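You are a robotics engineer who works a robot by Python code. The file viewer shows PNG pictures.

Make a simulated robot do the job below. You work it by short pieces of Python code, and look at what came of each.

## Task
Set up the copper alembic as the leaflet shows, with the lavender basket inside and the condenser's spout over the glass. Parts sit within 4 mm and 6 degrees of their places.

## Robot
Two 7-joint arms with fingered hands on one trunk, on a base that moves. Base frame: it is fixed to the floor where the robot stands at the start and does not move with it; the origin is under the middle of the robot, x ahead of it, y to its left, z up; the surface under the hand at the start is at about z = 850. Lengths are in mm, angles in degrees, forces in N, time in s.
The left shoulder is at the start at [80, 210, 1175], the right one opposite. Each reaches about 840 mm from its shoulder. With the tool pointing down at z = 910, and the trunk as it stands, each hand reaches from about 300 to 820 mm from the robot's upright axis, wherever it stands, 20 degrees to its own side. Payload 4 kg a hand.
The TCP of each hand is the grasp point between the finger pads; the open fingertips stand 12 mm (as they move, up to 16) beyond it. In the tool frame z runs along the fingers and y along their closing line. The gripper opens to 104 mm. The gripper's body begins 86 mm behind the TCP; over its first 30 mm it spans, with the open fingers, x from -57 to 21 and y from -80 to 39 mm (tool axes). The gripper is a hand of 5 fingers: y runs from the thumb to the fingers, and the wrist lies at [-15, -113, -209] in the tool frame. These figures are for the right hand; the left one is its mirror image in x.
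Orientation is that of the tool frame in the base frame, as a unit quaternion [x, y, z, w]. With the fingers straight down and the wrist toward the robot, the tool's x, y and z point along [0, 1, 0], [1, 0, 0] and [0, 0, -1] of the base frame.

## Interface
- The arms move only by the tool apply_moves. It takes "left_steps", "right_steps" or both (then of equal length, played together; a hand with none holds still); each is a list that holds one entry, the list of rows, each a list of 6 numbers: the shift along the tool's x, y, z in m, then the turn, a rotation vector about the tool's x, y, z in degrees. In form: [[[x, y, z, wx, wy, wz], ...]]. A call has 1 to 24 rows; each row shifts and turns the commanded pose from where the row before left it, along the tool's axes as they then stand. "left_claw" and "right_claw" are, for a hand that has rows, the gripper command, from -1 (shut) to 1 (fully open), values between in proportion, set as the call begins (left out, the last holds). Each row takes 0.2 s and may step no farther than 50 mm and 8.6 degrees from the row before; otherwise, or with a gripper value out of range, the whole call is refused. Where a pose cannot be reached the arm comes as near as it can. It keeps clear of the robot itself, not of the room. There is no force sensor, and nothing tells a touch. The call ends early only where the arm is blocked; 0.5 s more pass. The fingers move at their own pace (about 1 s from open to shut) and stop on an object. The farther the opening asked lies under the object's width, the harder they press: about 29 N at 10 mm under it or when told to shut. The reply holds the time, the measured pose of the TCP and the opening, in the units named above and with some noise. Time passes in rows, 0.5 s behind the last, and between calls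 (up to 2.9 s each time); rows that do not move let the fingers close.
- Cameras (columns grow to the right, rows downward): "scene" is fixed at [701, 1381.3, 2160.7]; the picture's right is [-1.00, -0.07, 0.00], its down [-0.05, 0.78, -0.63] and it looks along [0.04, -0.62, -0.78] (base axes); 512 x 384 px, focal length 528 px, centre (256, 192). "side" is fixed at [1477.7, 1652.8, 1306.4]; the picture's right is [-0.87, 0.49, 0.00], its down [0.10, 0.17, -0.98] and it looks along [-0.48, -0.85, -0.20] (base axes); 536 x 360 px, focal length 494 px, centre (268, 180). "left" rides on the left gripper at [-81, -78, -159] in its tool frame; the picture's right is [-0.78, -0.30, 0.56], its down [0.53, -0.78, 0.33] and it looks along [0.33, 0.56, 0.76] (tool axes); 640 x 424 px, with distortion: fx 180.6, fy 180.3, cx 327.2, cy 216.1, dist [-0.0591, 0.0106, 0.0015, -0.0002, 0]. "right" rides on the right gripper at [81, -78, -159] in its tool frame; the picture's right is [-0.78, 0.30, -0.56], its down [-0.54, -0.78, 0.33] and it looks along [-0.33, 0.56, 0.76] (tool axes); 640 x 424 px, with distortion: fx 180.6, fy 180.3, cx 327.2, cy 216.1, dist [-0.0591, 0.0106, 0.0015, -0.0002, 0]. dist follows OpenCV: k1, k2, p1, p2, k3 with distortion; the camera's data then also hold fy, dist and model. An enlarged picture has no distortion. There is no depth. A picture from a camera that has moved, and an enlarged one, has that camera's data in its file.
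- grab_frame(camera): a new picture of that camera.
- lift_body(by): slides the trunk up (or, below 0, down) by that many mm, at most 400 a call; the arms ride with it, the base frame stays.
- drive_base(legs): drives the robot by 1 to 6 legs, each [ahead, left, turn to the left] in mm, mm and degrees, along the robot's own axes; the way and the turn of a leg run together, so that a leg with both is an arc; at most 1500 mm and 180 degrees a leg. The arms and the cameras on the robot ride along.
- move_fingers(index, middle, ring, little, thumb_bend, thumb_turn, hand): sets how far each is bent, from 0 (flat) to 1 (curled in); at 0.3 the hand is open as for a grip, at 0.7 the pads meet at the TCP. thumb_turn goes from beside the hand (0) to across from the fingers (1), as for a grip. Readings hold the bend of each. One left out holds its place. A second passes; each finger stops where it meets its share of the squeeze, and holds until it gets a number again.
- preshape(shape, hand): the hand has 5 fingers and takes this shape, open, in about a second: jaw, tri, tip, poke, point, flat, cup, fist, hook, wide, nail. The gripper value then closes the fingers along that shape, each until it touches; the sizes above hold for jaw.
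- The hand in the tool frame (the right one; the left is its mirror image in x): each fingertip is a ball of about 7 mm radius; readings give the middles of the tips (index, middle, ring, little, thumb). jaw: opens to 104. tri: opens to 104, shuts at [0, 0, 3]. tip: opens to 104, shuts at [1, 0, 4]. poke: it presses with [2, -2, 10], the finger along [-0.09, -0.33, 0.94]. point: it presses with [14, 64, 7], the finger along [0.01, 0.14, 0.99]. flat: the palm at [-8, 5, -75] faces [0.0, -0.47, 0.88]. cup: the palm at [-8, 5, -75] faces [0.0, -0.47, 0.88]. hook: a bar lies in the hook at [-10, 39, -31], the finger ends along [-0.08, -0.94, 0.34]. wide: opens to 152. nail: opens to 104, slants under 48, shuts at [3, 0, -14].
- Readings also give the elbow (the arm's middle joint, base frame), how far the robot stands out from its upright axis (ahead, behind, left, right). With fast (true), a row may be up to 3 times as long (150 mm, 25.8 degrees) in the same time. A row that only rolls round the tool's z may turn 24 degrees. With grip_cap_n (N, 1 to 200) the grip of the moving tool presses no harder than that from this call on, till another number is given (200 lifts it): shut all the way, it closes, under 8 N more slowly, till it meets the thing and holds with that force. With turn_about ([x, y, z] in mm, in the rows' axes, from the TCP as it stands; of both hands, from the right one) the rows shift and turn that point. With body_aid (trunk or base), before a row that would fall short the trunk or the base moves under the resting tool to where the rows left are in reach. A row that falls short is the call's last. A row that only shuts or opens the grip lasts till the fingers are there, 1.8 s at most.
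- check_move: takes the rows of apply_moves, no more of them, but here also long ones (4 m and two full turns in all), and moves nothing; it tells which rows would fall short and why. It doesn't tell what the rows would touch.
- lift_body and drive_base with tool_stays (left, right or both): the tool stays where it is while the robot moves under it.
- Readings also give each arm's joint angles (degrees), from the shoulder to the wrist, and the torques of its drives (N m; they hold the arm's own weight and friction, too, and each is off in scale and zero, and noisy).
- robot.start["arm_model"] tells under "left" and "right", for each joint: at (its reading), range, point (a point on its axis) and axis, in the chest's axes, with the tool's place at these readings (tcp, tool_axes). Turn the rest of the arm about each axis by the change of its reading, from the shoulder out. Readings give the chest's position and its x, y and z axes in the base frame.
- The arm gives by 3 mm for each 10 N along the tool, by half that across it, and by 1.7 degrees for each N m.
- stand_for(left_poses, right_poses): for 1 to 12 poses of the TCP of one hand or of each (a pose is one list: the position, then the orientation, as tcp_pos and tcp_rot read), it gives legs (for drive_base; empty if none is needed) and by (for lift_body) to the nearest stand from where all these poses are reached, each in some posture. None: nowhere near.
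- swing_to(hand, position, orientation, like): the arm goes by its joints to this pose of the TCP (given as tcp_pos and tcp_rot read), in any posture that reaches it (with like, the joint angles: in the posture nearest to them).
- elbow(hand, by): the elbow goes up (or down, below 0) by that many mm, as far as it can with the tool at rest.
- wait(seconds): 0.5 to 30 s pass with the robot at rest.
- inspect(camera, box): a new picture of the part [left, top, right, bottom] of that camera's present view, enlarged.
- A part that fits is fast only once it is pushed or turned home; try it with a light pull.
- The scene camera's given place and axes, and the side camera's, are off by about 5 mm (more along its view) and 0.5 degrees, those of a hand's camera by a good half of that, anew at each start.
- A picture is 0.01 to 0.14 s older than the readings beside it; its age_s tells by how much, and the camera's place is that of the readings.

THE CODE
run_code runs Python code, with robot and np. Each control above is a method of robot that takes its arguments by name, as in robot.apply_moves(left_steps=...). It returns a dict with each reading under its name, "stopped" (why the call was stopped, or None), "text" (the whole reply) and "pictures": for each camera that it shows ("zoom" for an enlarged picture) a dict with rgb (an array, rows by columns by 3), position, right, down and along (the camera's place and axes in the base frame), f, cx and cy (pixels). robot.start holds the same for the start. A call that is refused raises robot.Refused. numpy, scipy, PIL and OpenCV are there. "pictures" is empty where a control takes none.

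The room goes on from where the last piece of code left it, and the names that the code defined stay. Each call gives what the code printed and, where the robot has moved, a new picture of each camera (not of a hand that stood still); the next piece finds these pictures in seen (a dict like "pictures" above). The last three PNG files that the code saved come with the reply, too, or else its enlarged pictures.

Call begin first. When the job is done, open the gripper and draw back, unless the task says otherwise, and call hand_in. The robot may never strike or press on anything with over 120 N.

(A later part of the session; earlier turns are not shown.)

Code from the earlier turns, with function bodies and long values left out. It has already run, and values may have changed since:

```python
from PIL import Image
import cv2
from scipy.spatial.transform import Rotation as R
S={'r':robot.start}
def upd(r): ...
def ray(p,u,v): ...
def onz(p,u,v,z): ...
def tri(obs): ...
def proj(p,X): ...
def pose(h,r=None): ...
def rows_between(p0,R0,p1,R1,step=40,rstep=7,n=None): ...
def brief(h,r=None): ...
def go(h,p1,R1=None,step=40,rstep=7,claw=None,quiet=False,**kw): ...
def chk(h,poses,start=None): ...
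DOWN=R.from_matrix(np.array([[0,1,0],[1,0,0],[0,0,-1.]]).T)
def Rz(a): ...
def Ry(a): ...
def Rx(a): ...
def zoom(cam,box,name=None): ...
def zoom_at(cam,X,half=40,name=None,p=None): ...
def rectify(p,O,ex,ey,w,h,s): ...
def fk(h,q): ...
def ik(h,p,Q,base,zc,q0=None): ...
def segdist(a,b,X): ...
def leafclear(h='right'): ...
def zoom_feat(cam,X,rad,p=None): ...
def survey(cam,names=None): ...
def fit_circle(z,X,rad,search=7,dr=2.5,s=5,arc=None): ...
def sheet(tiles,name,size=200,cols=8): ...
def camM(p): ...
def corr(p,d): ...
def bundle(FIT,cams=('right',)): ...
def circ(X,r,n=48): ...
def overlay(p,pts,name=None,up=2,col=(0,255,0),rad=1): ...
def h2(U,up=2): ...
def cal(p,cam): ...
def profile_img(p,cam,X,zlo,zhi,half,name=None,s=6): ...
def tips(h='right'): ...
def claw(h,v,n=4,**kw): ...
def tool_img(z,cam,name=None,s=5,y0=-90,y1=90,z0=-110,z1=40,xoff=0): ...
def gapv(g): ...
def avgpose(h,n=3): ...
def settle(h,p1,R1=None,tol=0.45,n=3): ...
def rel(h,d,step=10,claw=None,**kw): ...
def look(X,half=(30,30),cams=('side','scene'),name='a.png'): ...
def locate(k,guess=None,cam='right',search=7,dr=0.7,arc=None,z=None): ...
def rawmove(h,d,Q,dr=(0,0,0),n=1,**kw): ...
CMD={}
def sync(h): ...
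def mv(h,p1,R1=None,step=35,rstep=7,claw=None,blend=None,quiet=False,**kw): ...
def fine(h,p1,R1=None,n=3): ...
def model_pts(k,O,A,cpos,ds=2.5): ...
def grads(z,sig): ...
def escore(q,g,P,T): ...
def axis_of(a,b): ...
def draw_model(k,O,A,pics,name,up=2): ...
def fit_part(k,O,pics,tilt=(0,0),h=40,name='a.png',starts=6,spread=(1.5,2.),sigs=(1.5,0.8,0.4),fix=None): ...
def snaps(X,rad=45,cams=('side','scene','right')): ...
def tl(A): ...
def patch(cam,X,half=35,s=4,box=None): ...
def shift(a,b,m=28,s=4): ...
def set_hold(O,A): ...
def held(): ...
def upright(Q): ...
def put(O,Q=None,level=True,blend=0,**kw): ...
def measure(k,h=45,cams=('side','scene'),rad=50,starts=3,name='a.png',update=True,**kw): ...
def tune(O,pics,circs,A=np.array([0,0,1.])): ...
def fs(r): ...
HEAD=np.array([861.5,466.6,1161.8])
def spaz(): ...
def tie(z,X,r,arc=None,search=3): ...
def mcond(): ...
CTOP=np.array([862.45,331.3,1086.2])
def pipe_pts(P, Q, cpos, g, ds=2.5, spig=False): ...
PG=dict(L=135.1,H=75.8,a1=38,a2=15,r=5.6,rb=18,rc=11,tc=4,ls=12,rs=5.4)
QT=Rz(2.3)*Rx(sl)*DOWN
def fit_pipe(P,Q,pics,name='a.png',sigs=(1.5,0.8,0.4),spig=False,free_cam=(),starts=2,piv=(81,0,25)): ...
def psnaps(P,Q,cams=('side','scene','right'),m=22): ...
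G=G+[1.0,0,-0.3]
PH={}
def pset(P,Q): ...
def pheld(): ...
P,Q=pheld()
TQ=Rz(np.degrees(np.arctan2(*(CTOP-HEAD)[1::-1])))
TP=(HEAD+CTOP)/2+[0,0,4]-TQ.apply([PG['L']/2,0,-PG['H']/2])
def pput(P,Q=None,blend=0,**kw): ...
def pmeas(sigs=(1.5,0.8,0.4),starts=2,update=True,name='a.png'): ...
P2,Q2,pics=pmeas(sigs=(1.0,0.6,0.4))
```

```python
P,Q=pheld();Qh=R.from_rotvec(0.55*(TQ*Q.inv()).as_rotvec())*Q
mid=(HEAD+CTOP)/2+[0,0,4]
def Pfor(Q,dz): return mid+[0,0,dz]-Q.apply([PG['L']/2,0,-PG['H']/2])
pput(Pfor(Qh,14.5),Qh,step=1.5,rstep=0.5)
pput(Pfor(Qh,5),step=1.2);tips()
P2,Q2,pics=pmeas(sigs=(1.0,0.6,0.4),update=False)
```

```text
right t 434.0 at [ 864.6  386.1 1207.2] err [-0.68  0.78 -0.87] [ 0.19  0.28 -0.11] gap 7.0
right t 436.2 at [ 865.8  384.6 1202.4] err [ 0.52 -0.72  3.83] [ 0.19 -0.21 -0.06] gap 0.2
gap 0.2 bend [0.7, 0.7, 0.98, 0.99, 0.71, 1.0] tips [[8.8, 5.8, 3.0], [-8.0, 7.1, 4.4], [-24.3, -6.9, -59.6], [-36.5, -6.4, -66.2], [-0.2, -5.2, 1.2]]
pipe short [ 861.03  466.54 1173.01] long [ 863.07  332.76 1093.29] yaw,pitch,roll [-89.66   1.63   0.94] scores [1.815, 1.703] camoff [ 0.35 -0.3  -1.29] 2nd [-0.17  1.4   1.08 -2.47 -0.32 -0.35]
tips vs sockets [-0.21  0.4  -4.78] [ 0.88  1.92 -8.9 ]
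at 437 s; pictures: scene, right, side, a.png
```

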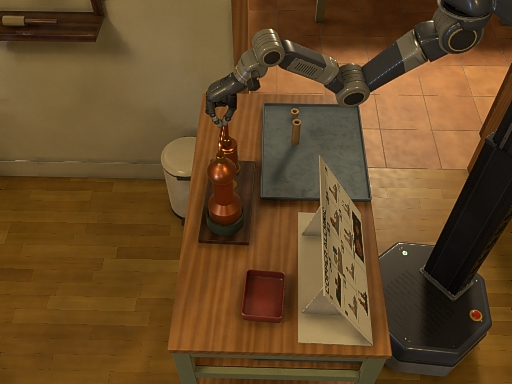

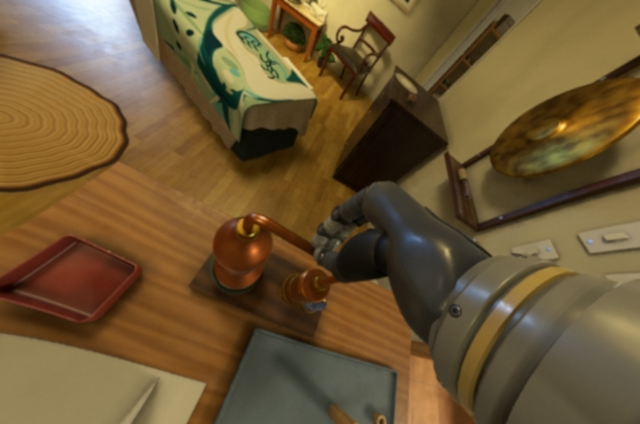

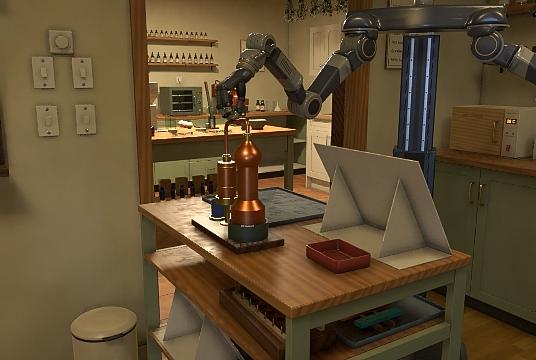

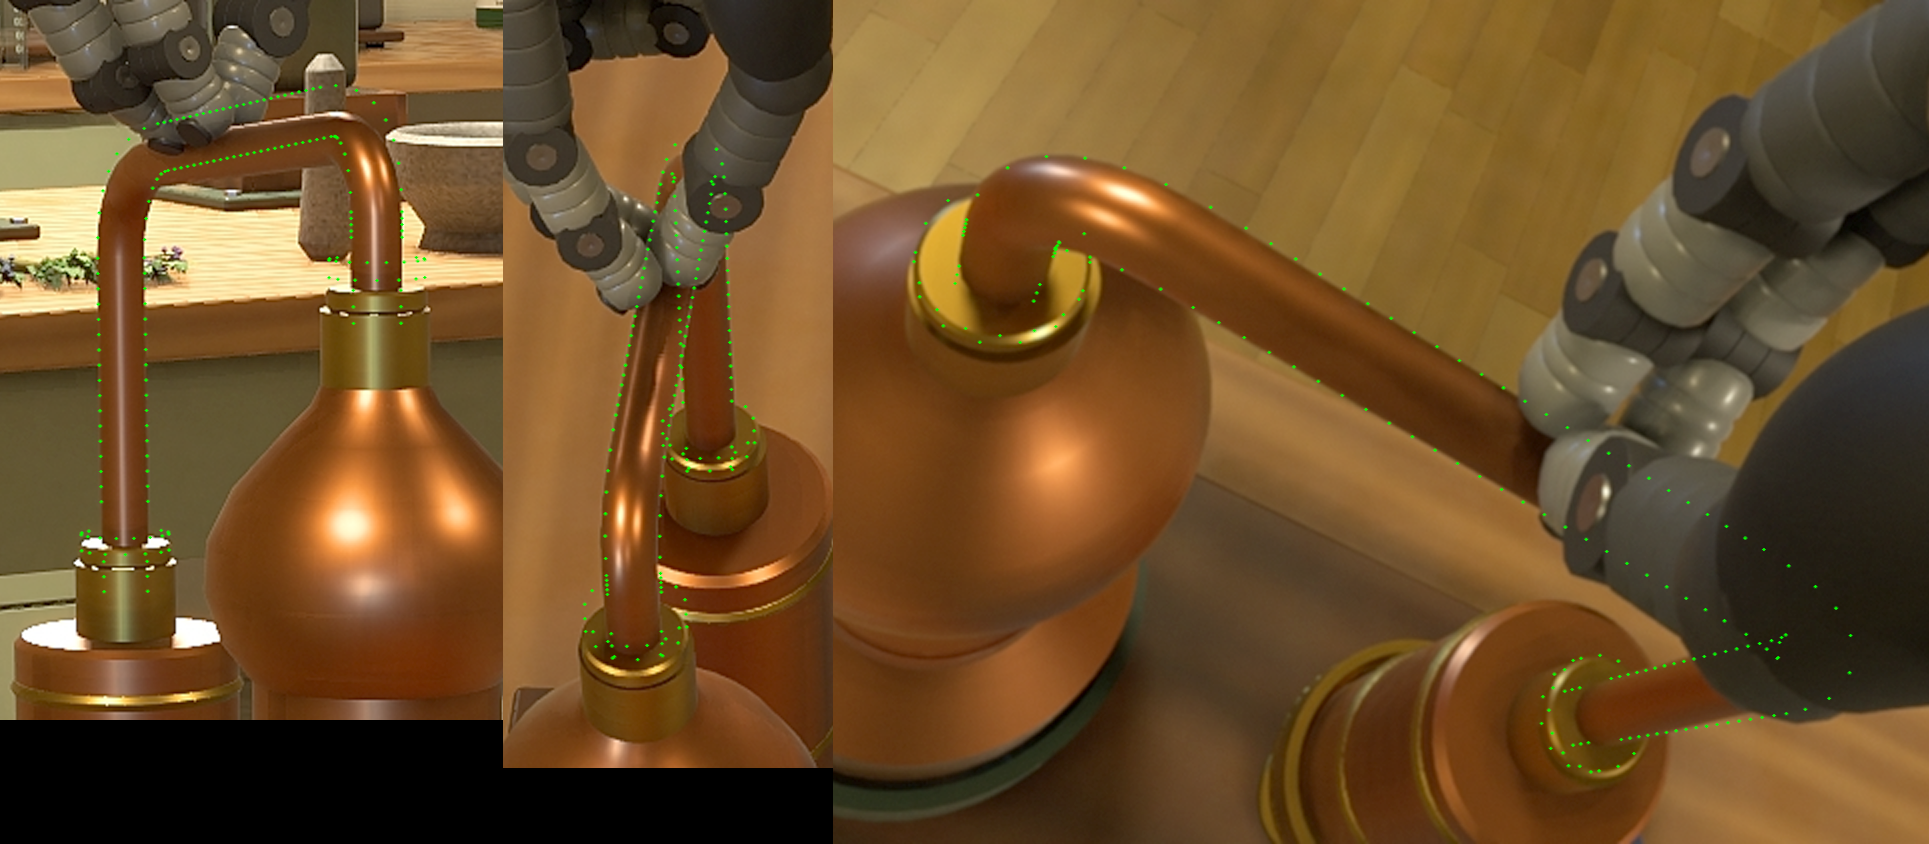

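```python
p,Q=CMD['right']
mv('right',p+[0,0,18],step=3,blend=0)
claw('right',gapv(50),n=4);tips()
mv('right',p+[-20,-40,55],step=12,blend=0.3)
upd(robot.wait(seconds=1))
pics=psnaps(TP,TQ)
P2,Q2=fit_pipe(TP,TQ,pics,sigs=(0.6,0.35),free_cam=[2],starts=2)
print(P2-TP)
z=zoom('side',[205,108,275,170],'b.png')
```

```text
right t 438.6 at [ 864.7  385.3 1216.4] err [-0.58 -0.02 -0.17] [0.11 0.02 0.03] gap 0.0
gap 49.6 bend [0.51, 0.51, 0.95, 0.96, 0.5, 1.0] tips [[9.4, 32.3, 3.9], [-8.8, 32.2, 4.1], [-24.2, -6.4, -55.8], [-36.4, -8.3, -62.4], [-1.8, -33.6, 2.8]]
right t 441.7 at [ 844.9  344.4 1254.3] err [-0.38 -0.92  0.73] [0.27 0.02 0.03] gap 49.6
pipe short [ 861.46  467.35 1166.65] long [ 862.65  331.34 1090.78] yaw,pitch,roll [-89.62  -0.01   0.21] scores [3.232, 3.205] camoff [ 0.71  0.1  -0.29] 2nd [ 0.13  0.41 -0.67 -0.32 -0.03 -0.14]
[-0.04  0.4   0.7 ]
at 443 s; pictures: scene, right, side, a.png, b.png
```

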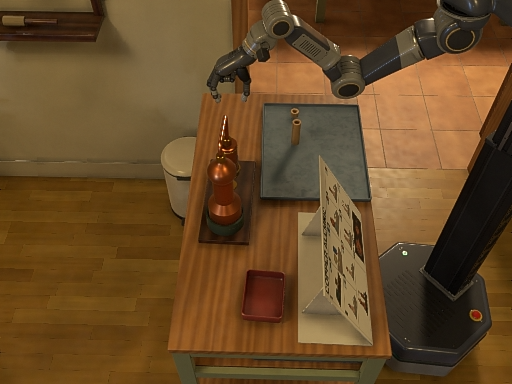

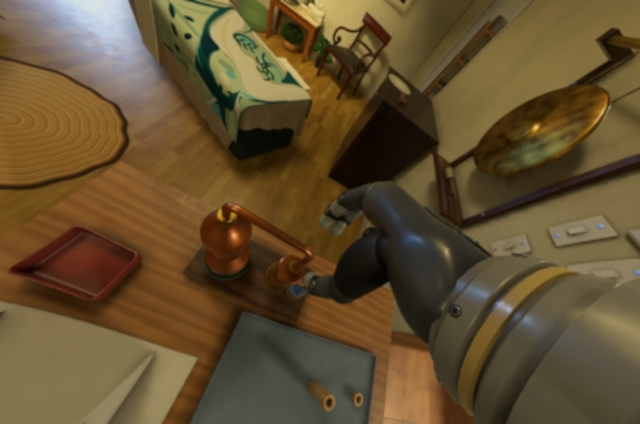

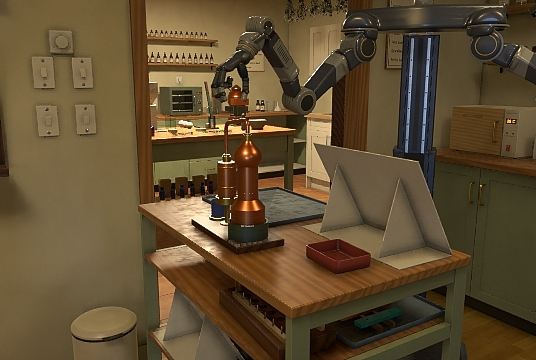

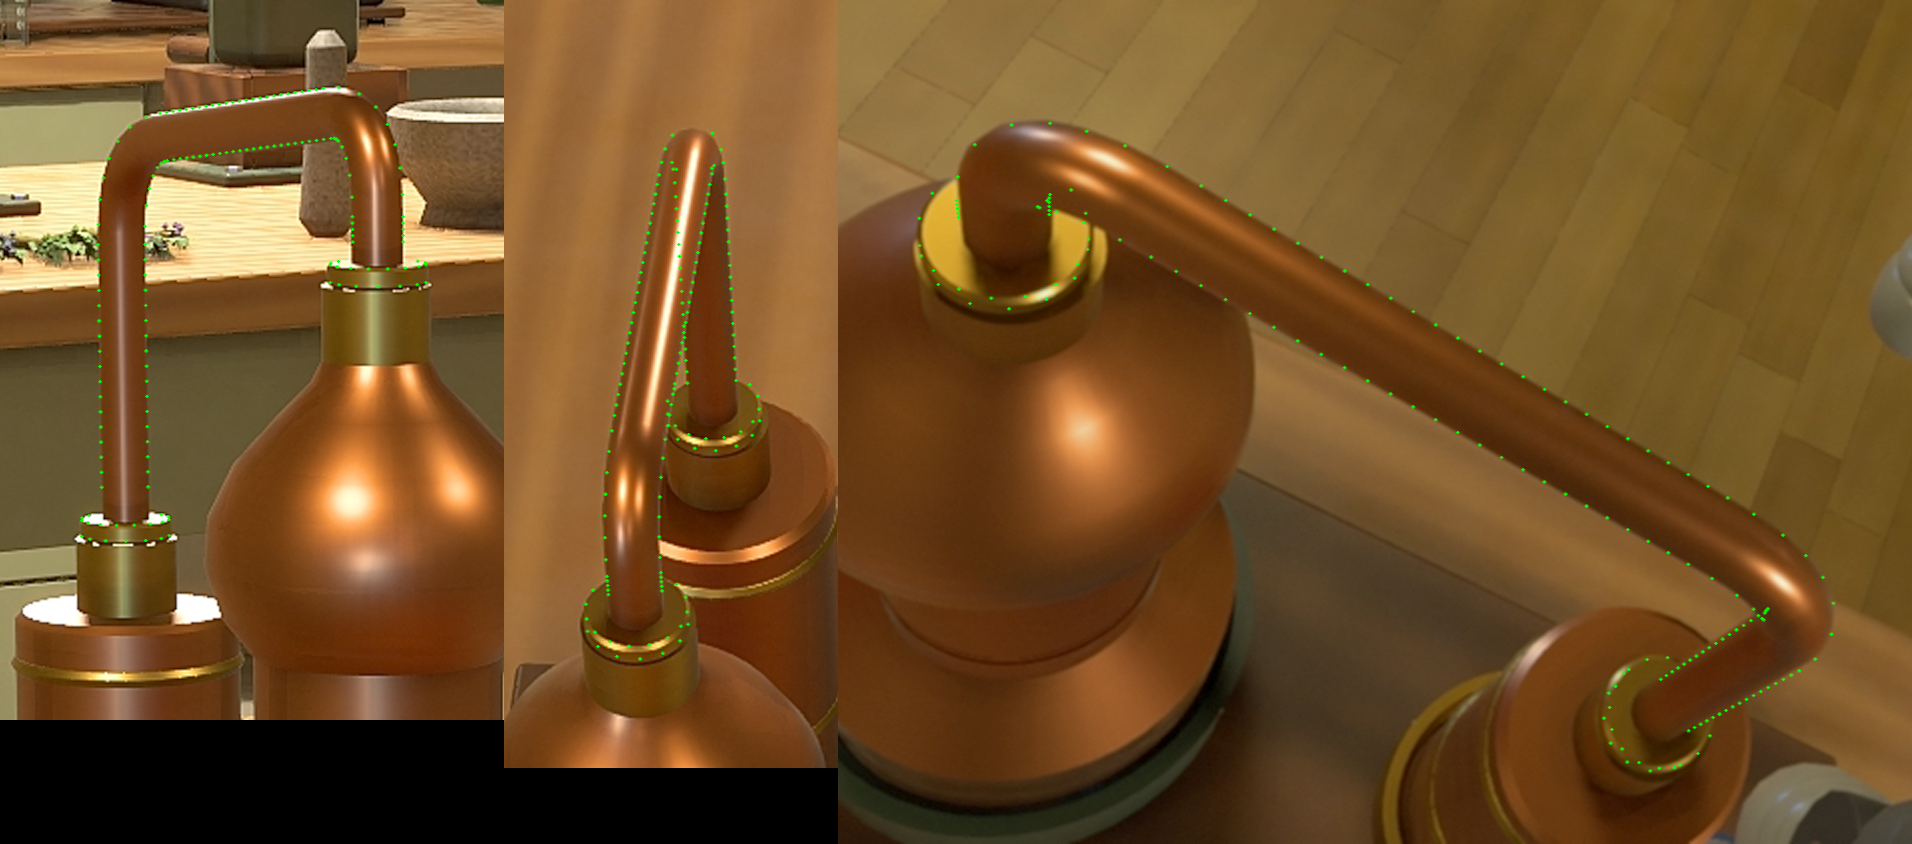

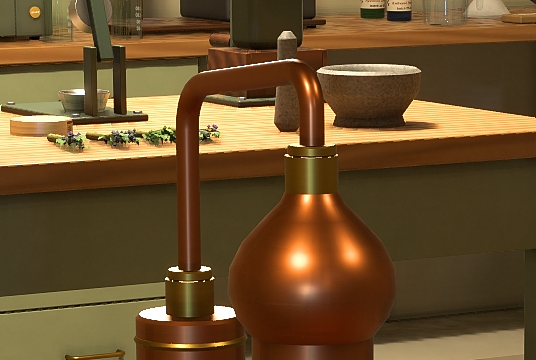

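```python
mv('right',[850,150,1200],Rz(5)*DOWN,step=25)
mv('right',[940,165,1085],Rz(5)*DOWN,step=20,blend=0.3);leafclear()
upd(robot.wait(seconds=0.8))
q=cal(zoom_feat('right',[863,280,950],50),'right')
GL=np.array([862.9,263.2,936.2])
c,rr,s_,im=fit_circle(q,GL,21.8,search=3,dr=0.5);print('glass rim',c,rr)
q['position']=q['position']+(GL-c)
L=60;im=rectify(q,[863-L,290+L,972],[1,0,0],[0,-1,0],2*L,2*L,6).copy()
for az in(-95.6,-89.6,-83.6):
    for r_ in(45,55,68,76): cv2.circle(im,(int((L+862.5-863+r_*np.cos(np.radians(az)))*6),int((L+290-331-r_*np.sin(np.radians(az)))*6)),2,(0,255,0),-1)
Image.fromarray(im).save('a.png')
mv('right',[760,150,1120],Rz(10)*DOWN,step=25)
mv('right',[600,200,1110],Rz(15)*Ry(-15)*DOWN,step=25,claw=1);leafclear()
upd(robot.wait(seconds=2))
p=robot.grab_frame(camera='right')['pictures']['right']
print(proj(p,[[862,466,1200],[862,466,876],[862,262,876],[862,330,1190]]))
z=zoom('side',[165,105,325,255],'c.png')
```

```text
right t 445.1 at [ 849.   149.8 1198.9] err [-1.  -0.2 -1.1] [ 0.16  0.01 -0.06] gap 49.6
right t 447.3 at [ 941.2  164.5 1085.1] err [ 1.2 -0.5  0.1] [-0.32 -0.18  0.03] gap 49.6
elbow [ 531.1  170.  1240.3] wrist [ 829.31  140.81 1293.89] forearm axis to leaflet 268 hand axis 381 cam 327
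glass rim [862.4  263.24 936.2 ] 22.232254401810554
right t 450.2 at [ 757.9  149.2 1120.6] err [-2.1 -0.8  0.6] [ 0.01 -0.16  0.14] gap 49.6
right t 452.1 at [ 600.5  200.4 1111.2] err [0.5 0.4 1.2] [-0.37 -0.05 -0.29] gap 103.3
elbow [ 227.5  279.5 1124.5] wrist [ 446.27  145.57 1284.06] forearm axis to leaflet 328 hand axis 198 cam 237
[[300.24  37.96]
 [239.26 160.55]
 [291.77 210.11]
 [348.85  97.66]]
at 454 s; pictures: scene, right, side, a.png, c.png
```

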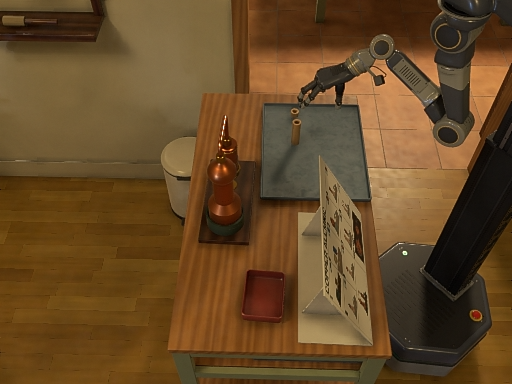

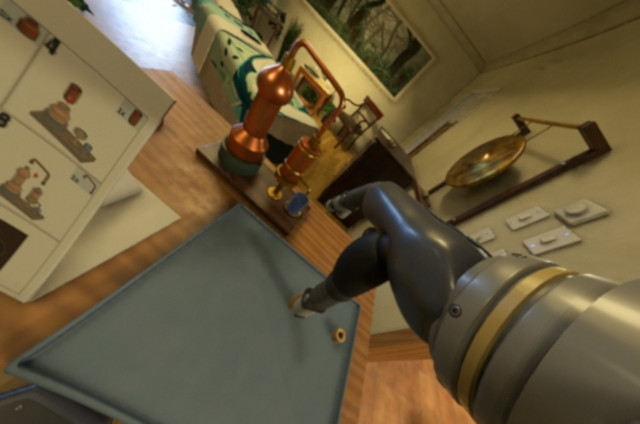

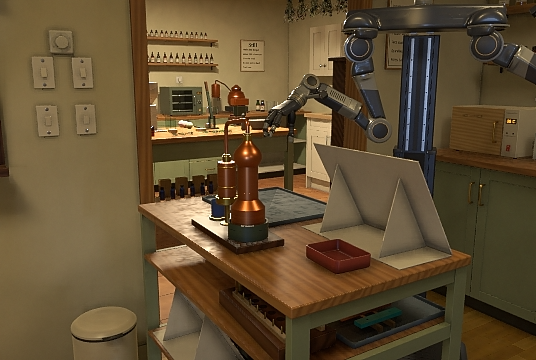

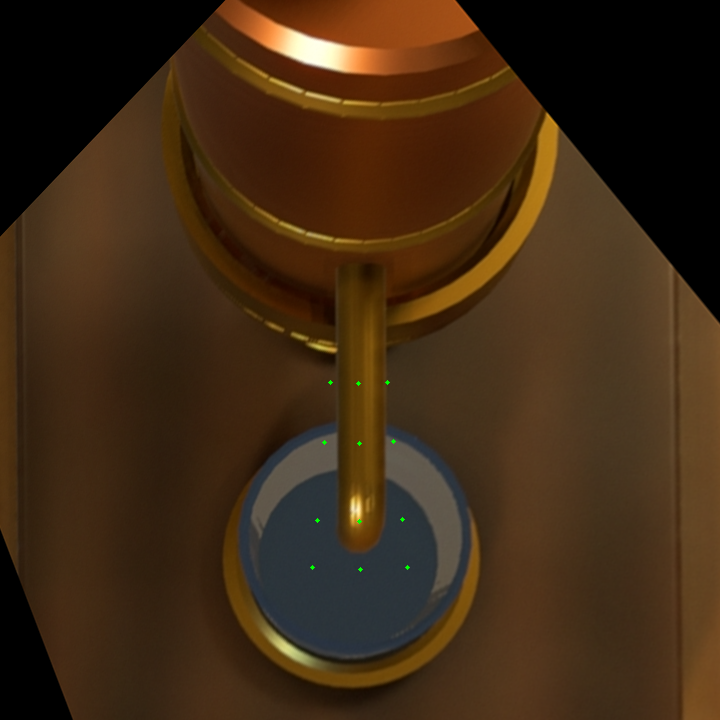

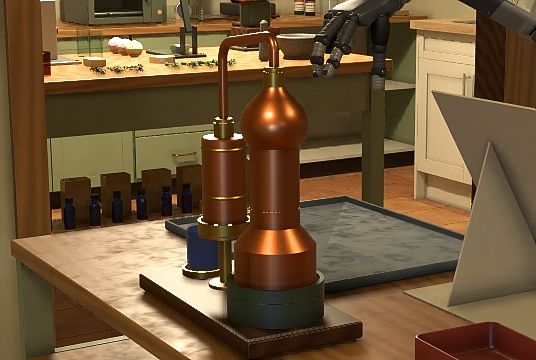

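```python
upd(robot.wait(seconds=3))
q=cal(zoom('right',[150,20,450,235]),'right')
im=rectify(q,[862,560,1230],[0,-1,0],[0,0,-1],360,400,2)
Image.fromarray((255*(im/255.)**0.75).astype(np.uint8)).save('a.png')
pics=psnaps(TP,TQ,('side','scene'));P3,Q3=fit_pipe(P2,Q2,pics,sigs=(0.5,0.35),starts=1,name=None);print(P3-P2)
print(S['r']['right_tcp_pos'],S['r']['right_finger_gap'],S['r']['left_tcp_pos'])
```

```text
pipe short [ 861.42  467.41 1166.75] long [ 862.69  331.46 1090.77] yaw,pitch,roll [-89.6    0.04   0.24] scores [2.399] camoff [] 2nd 
[-0.04  0.06  0.1 ]
[600.5, 200.6, 1111.2] 103.3 [119.6, 896.0, 1342.6]
at 457 s; pictures: scene, side, a.png
```

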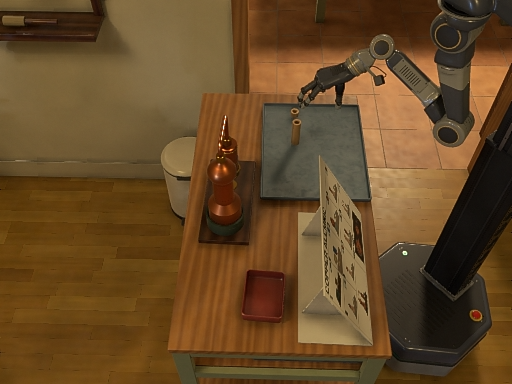

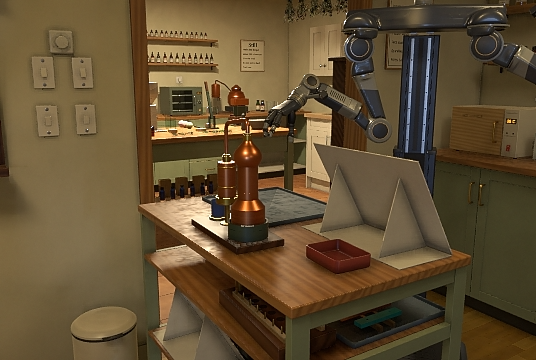

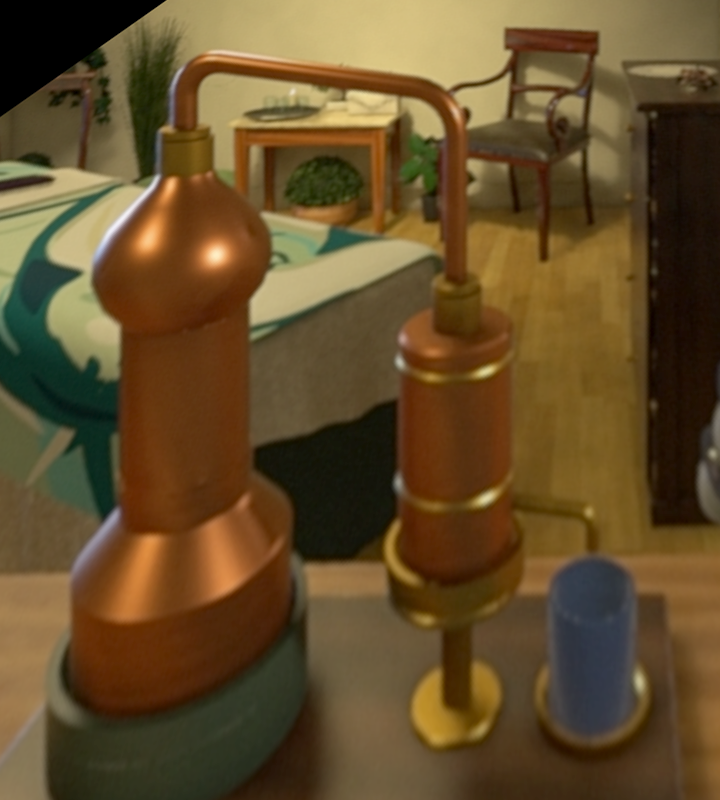

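Request:
hand_in()

```text
Handed in.
```

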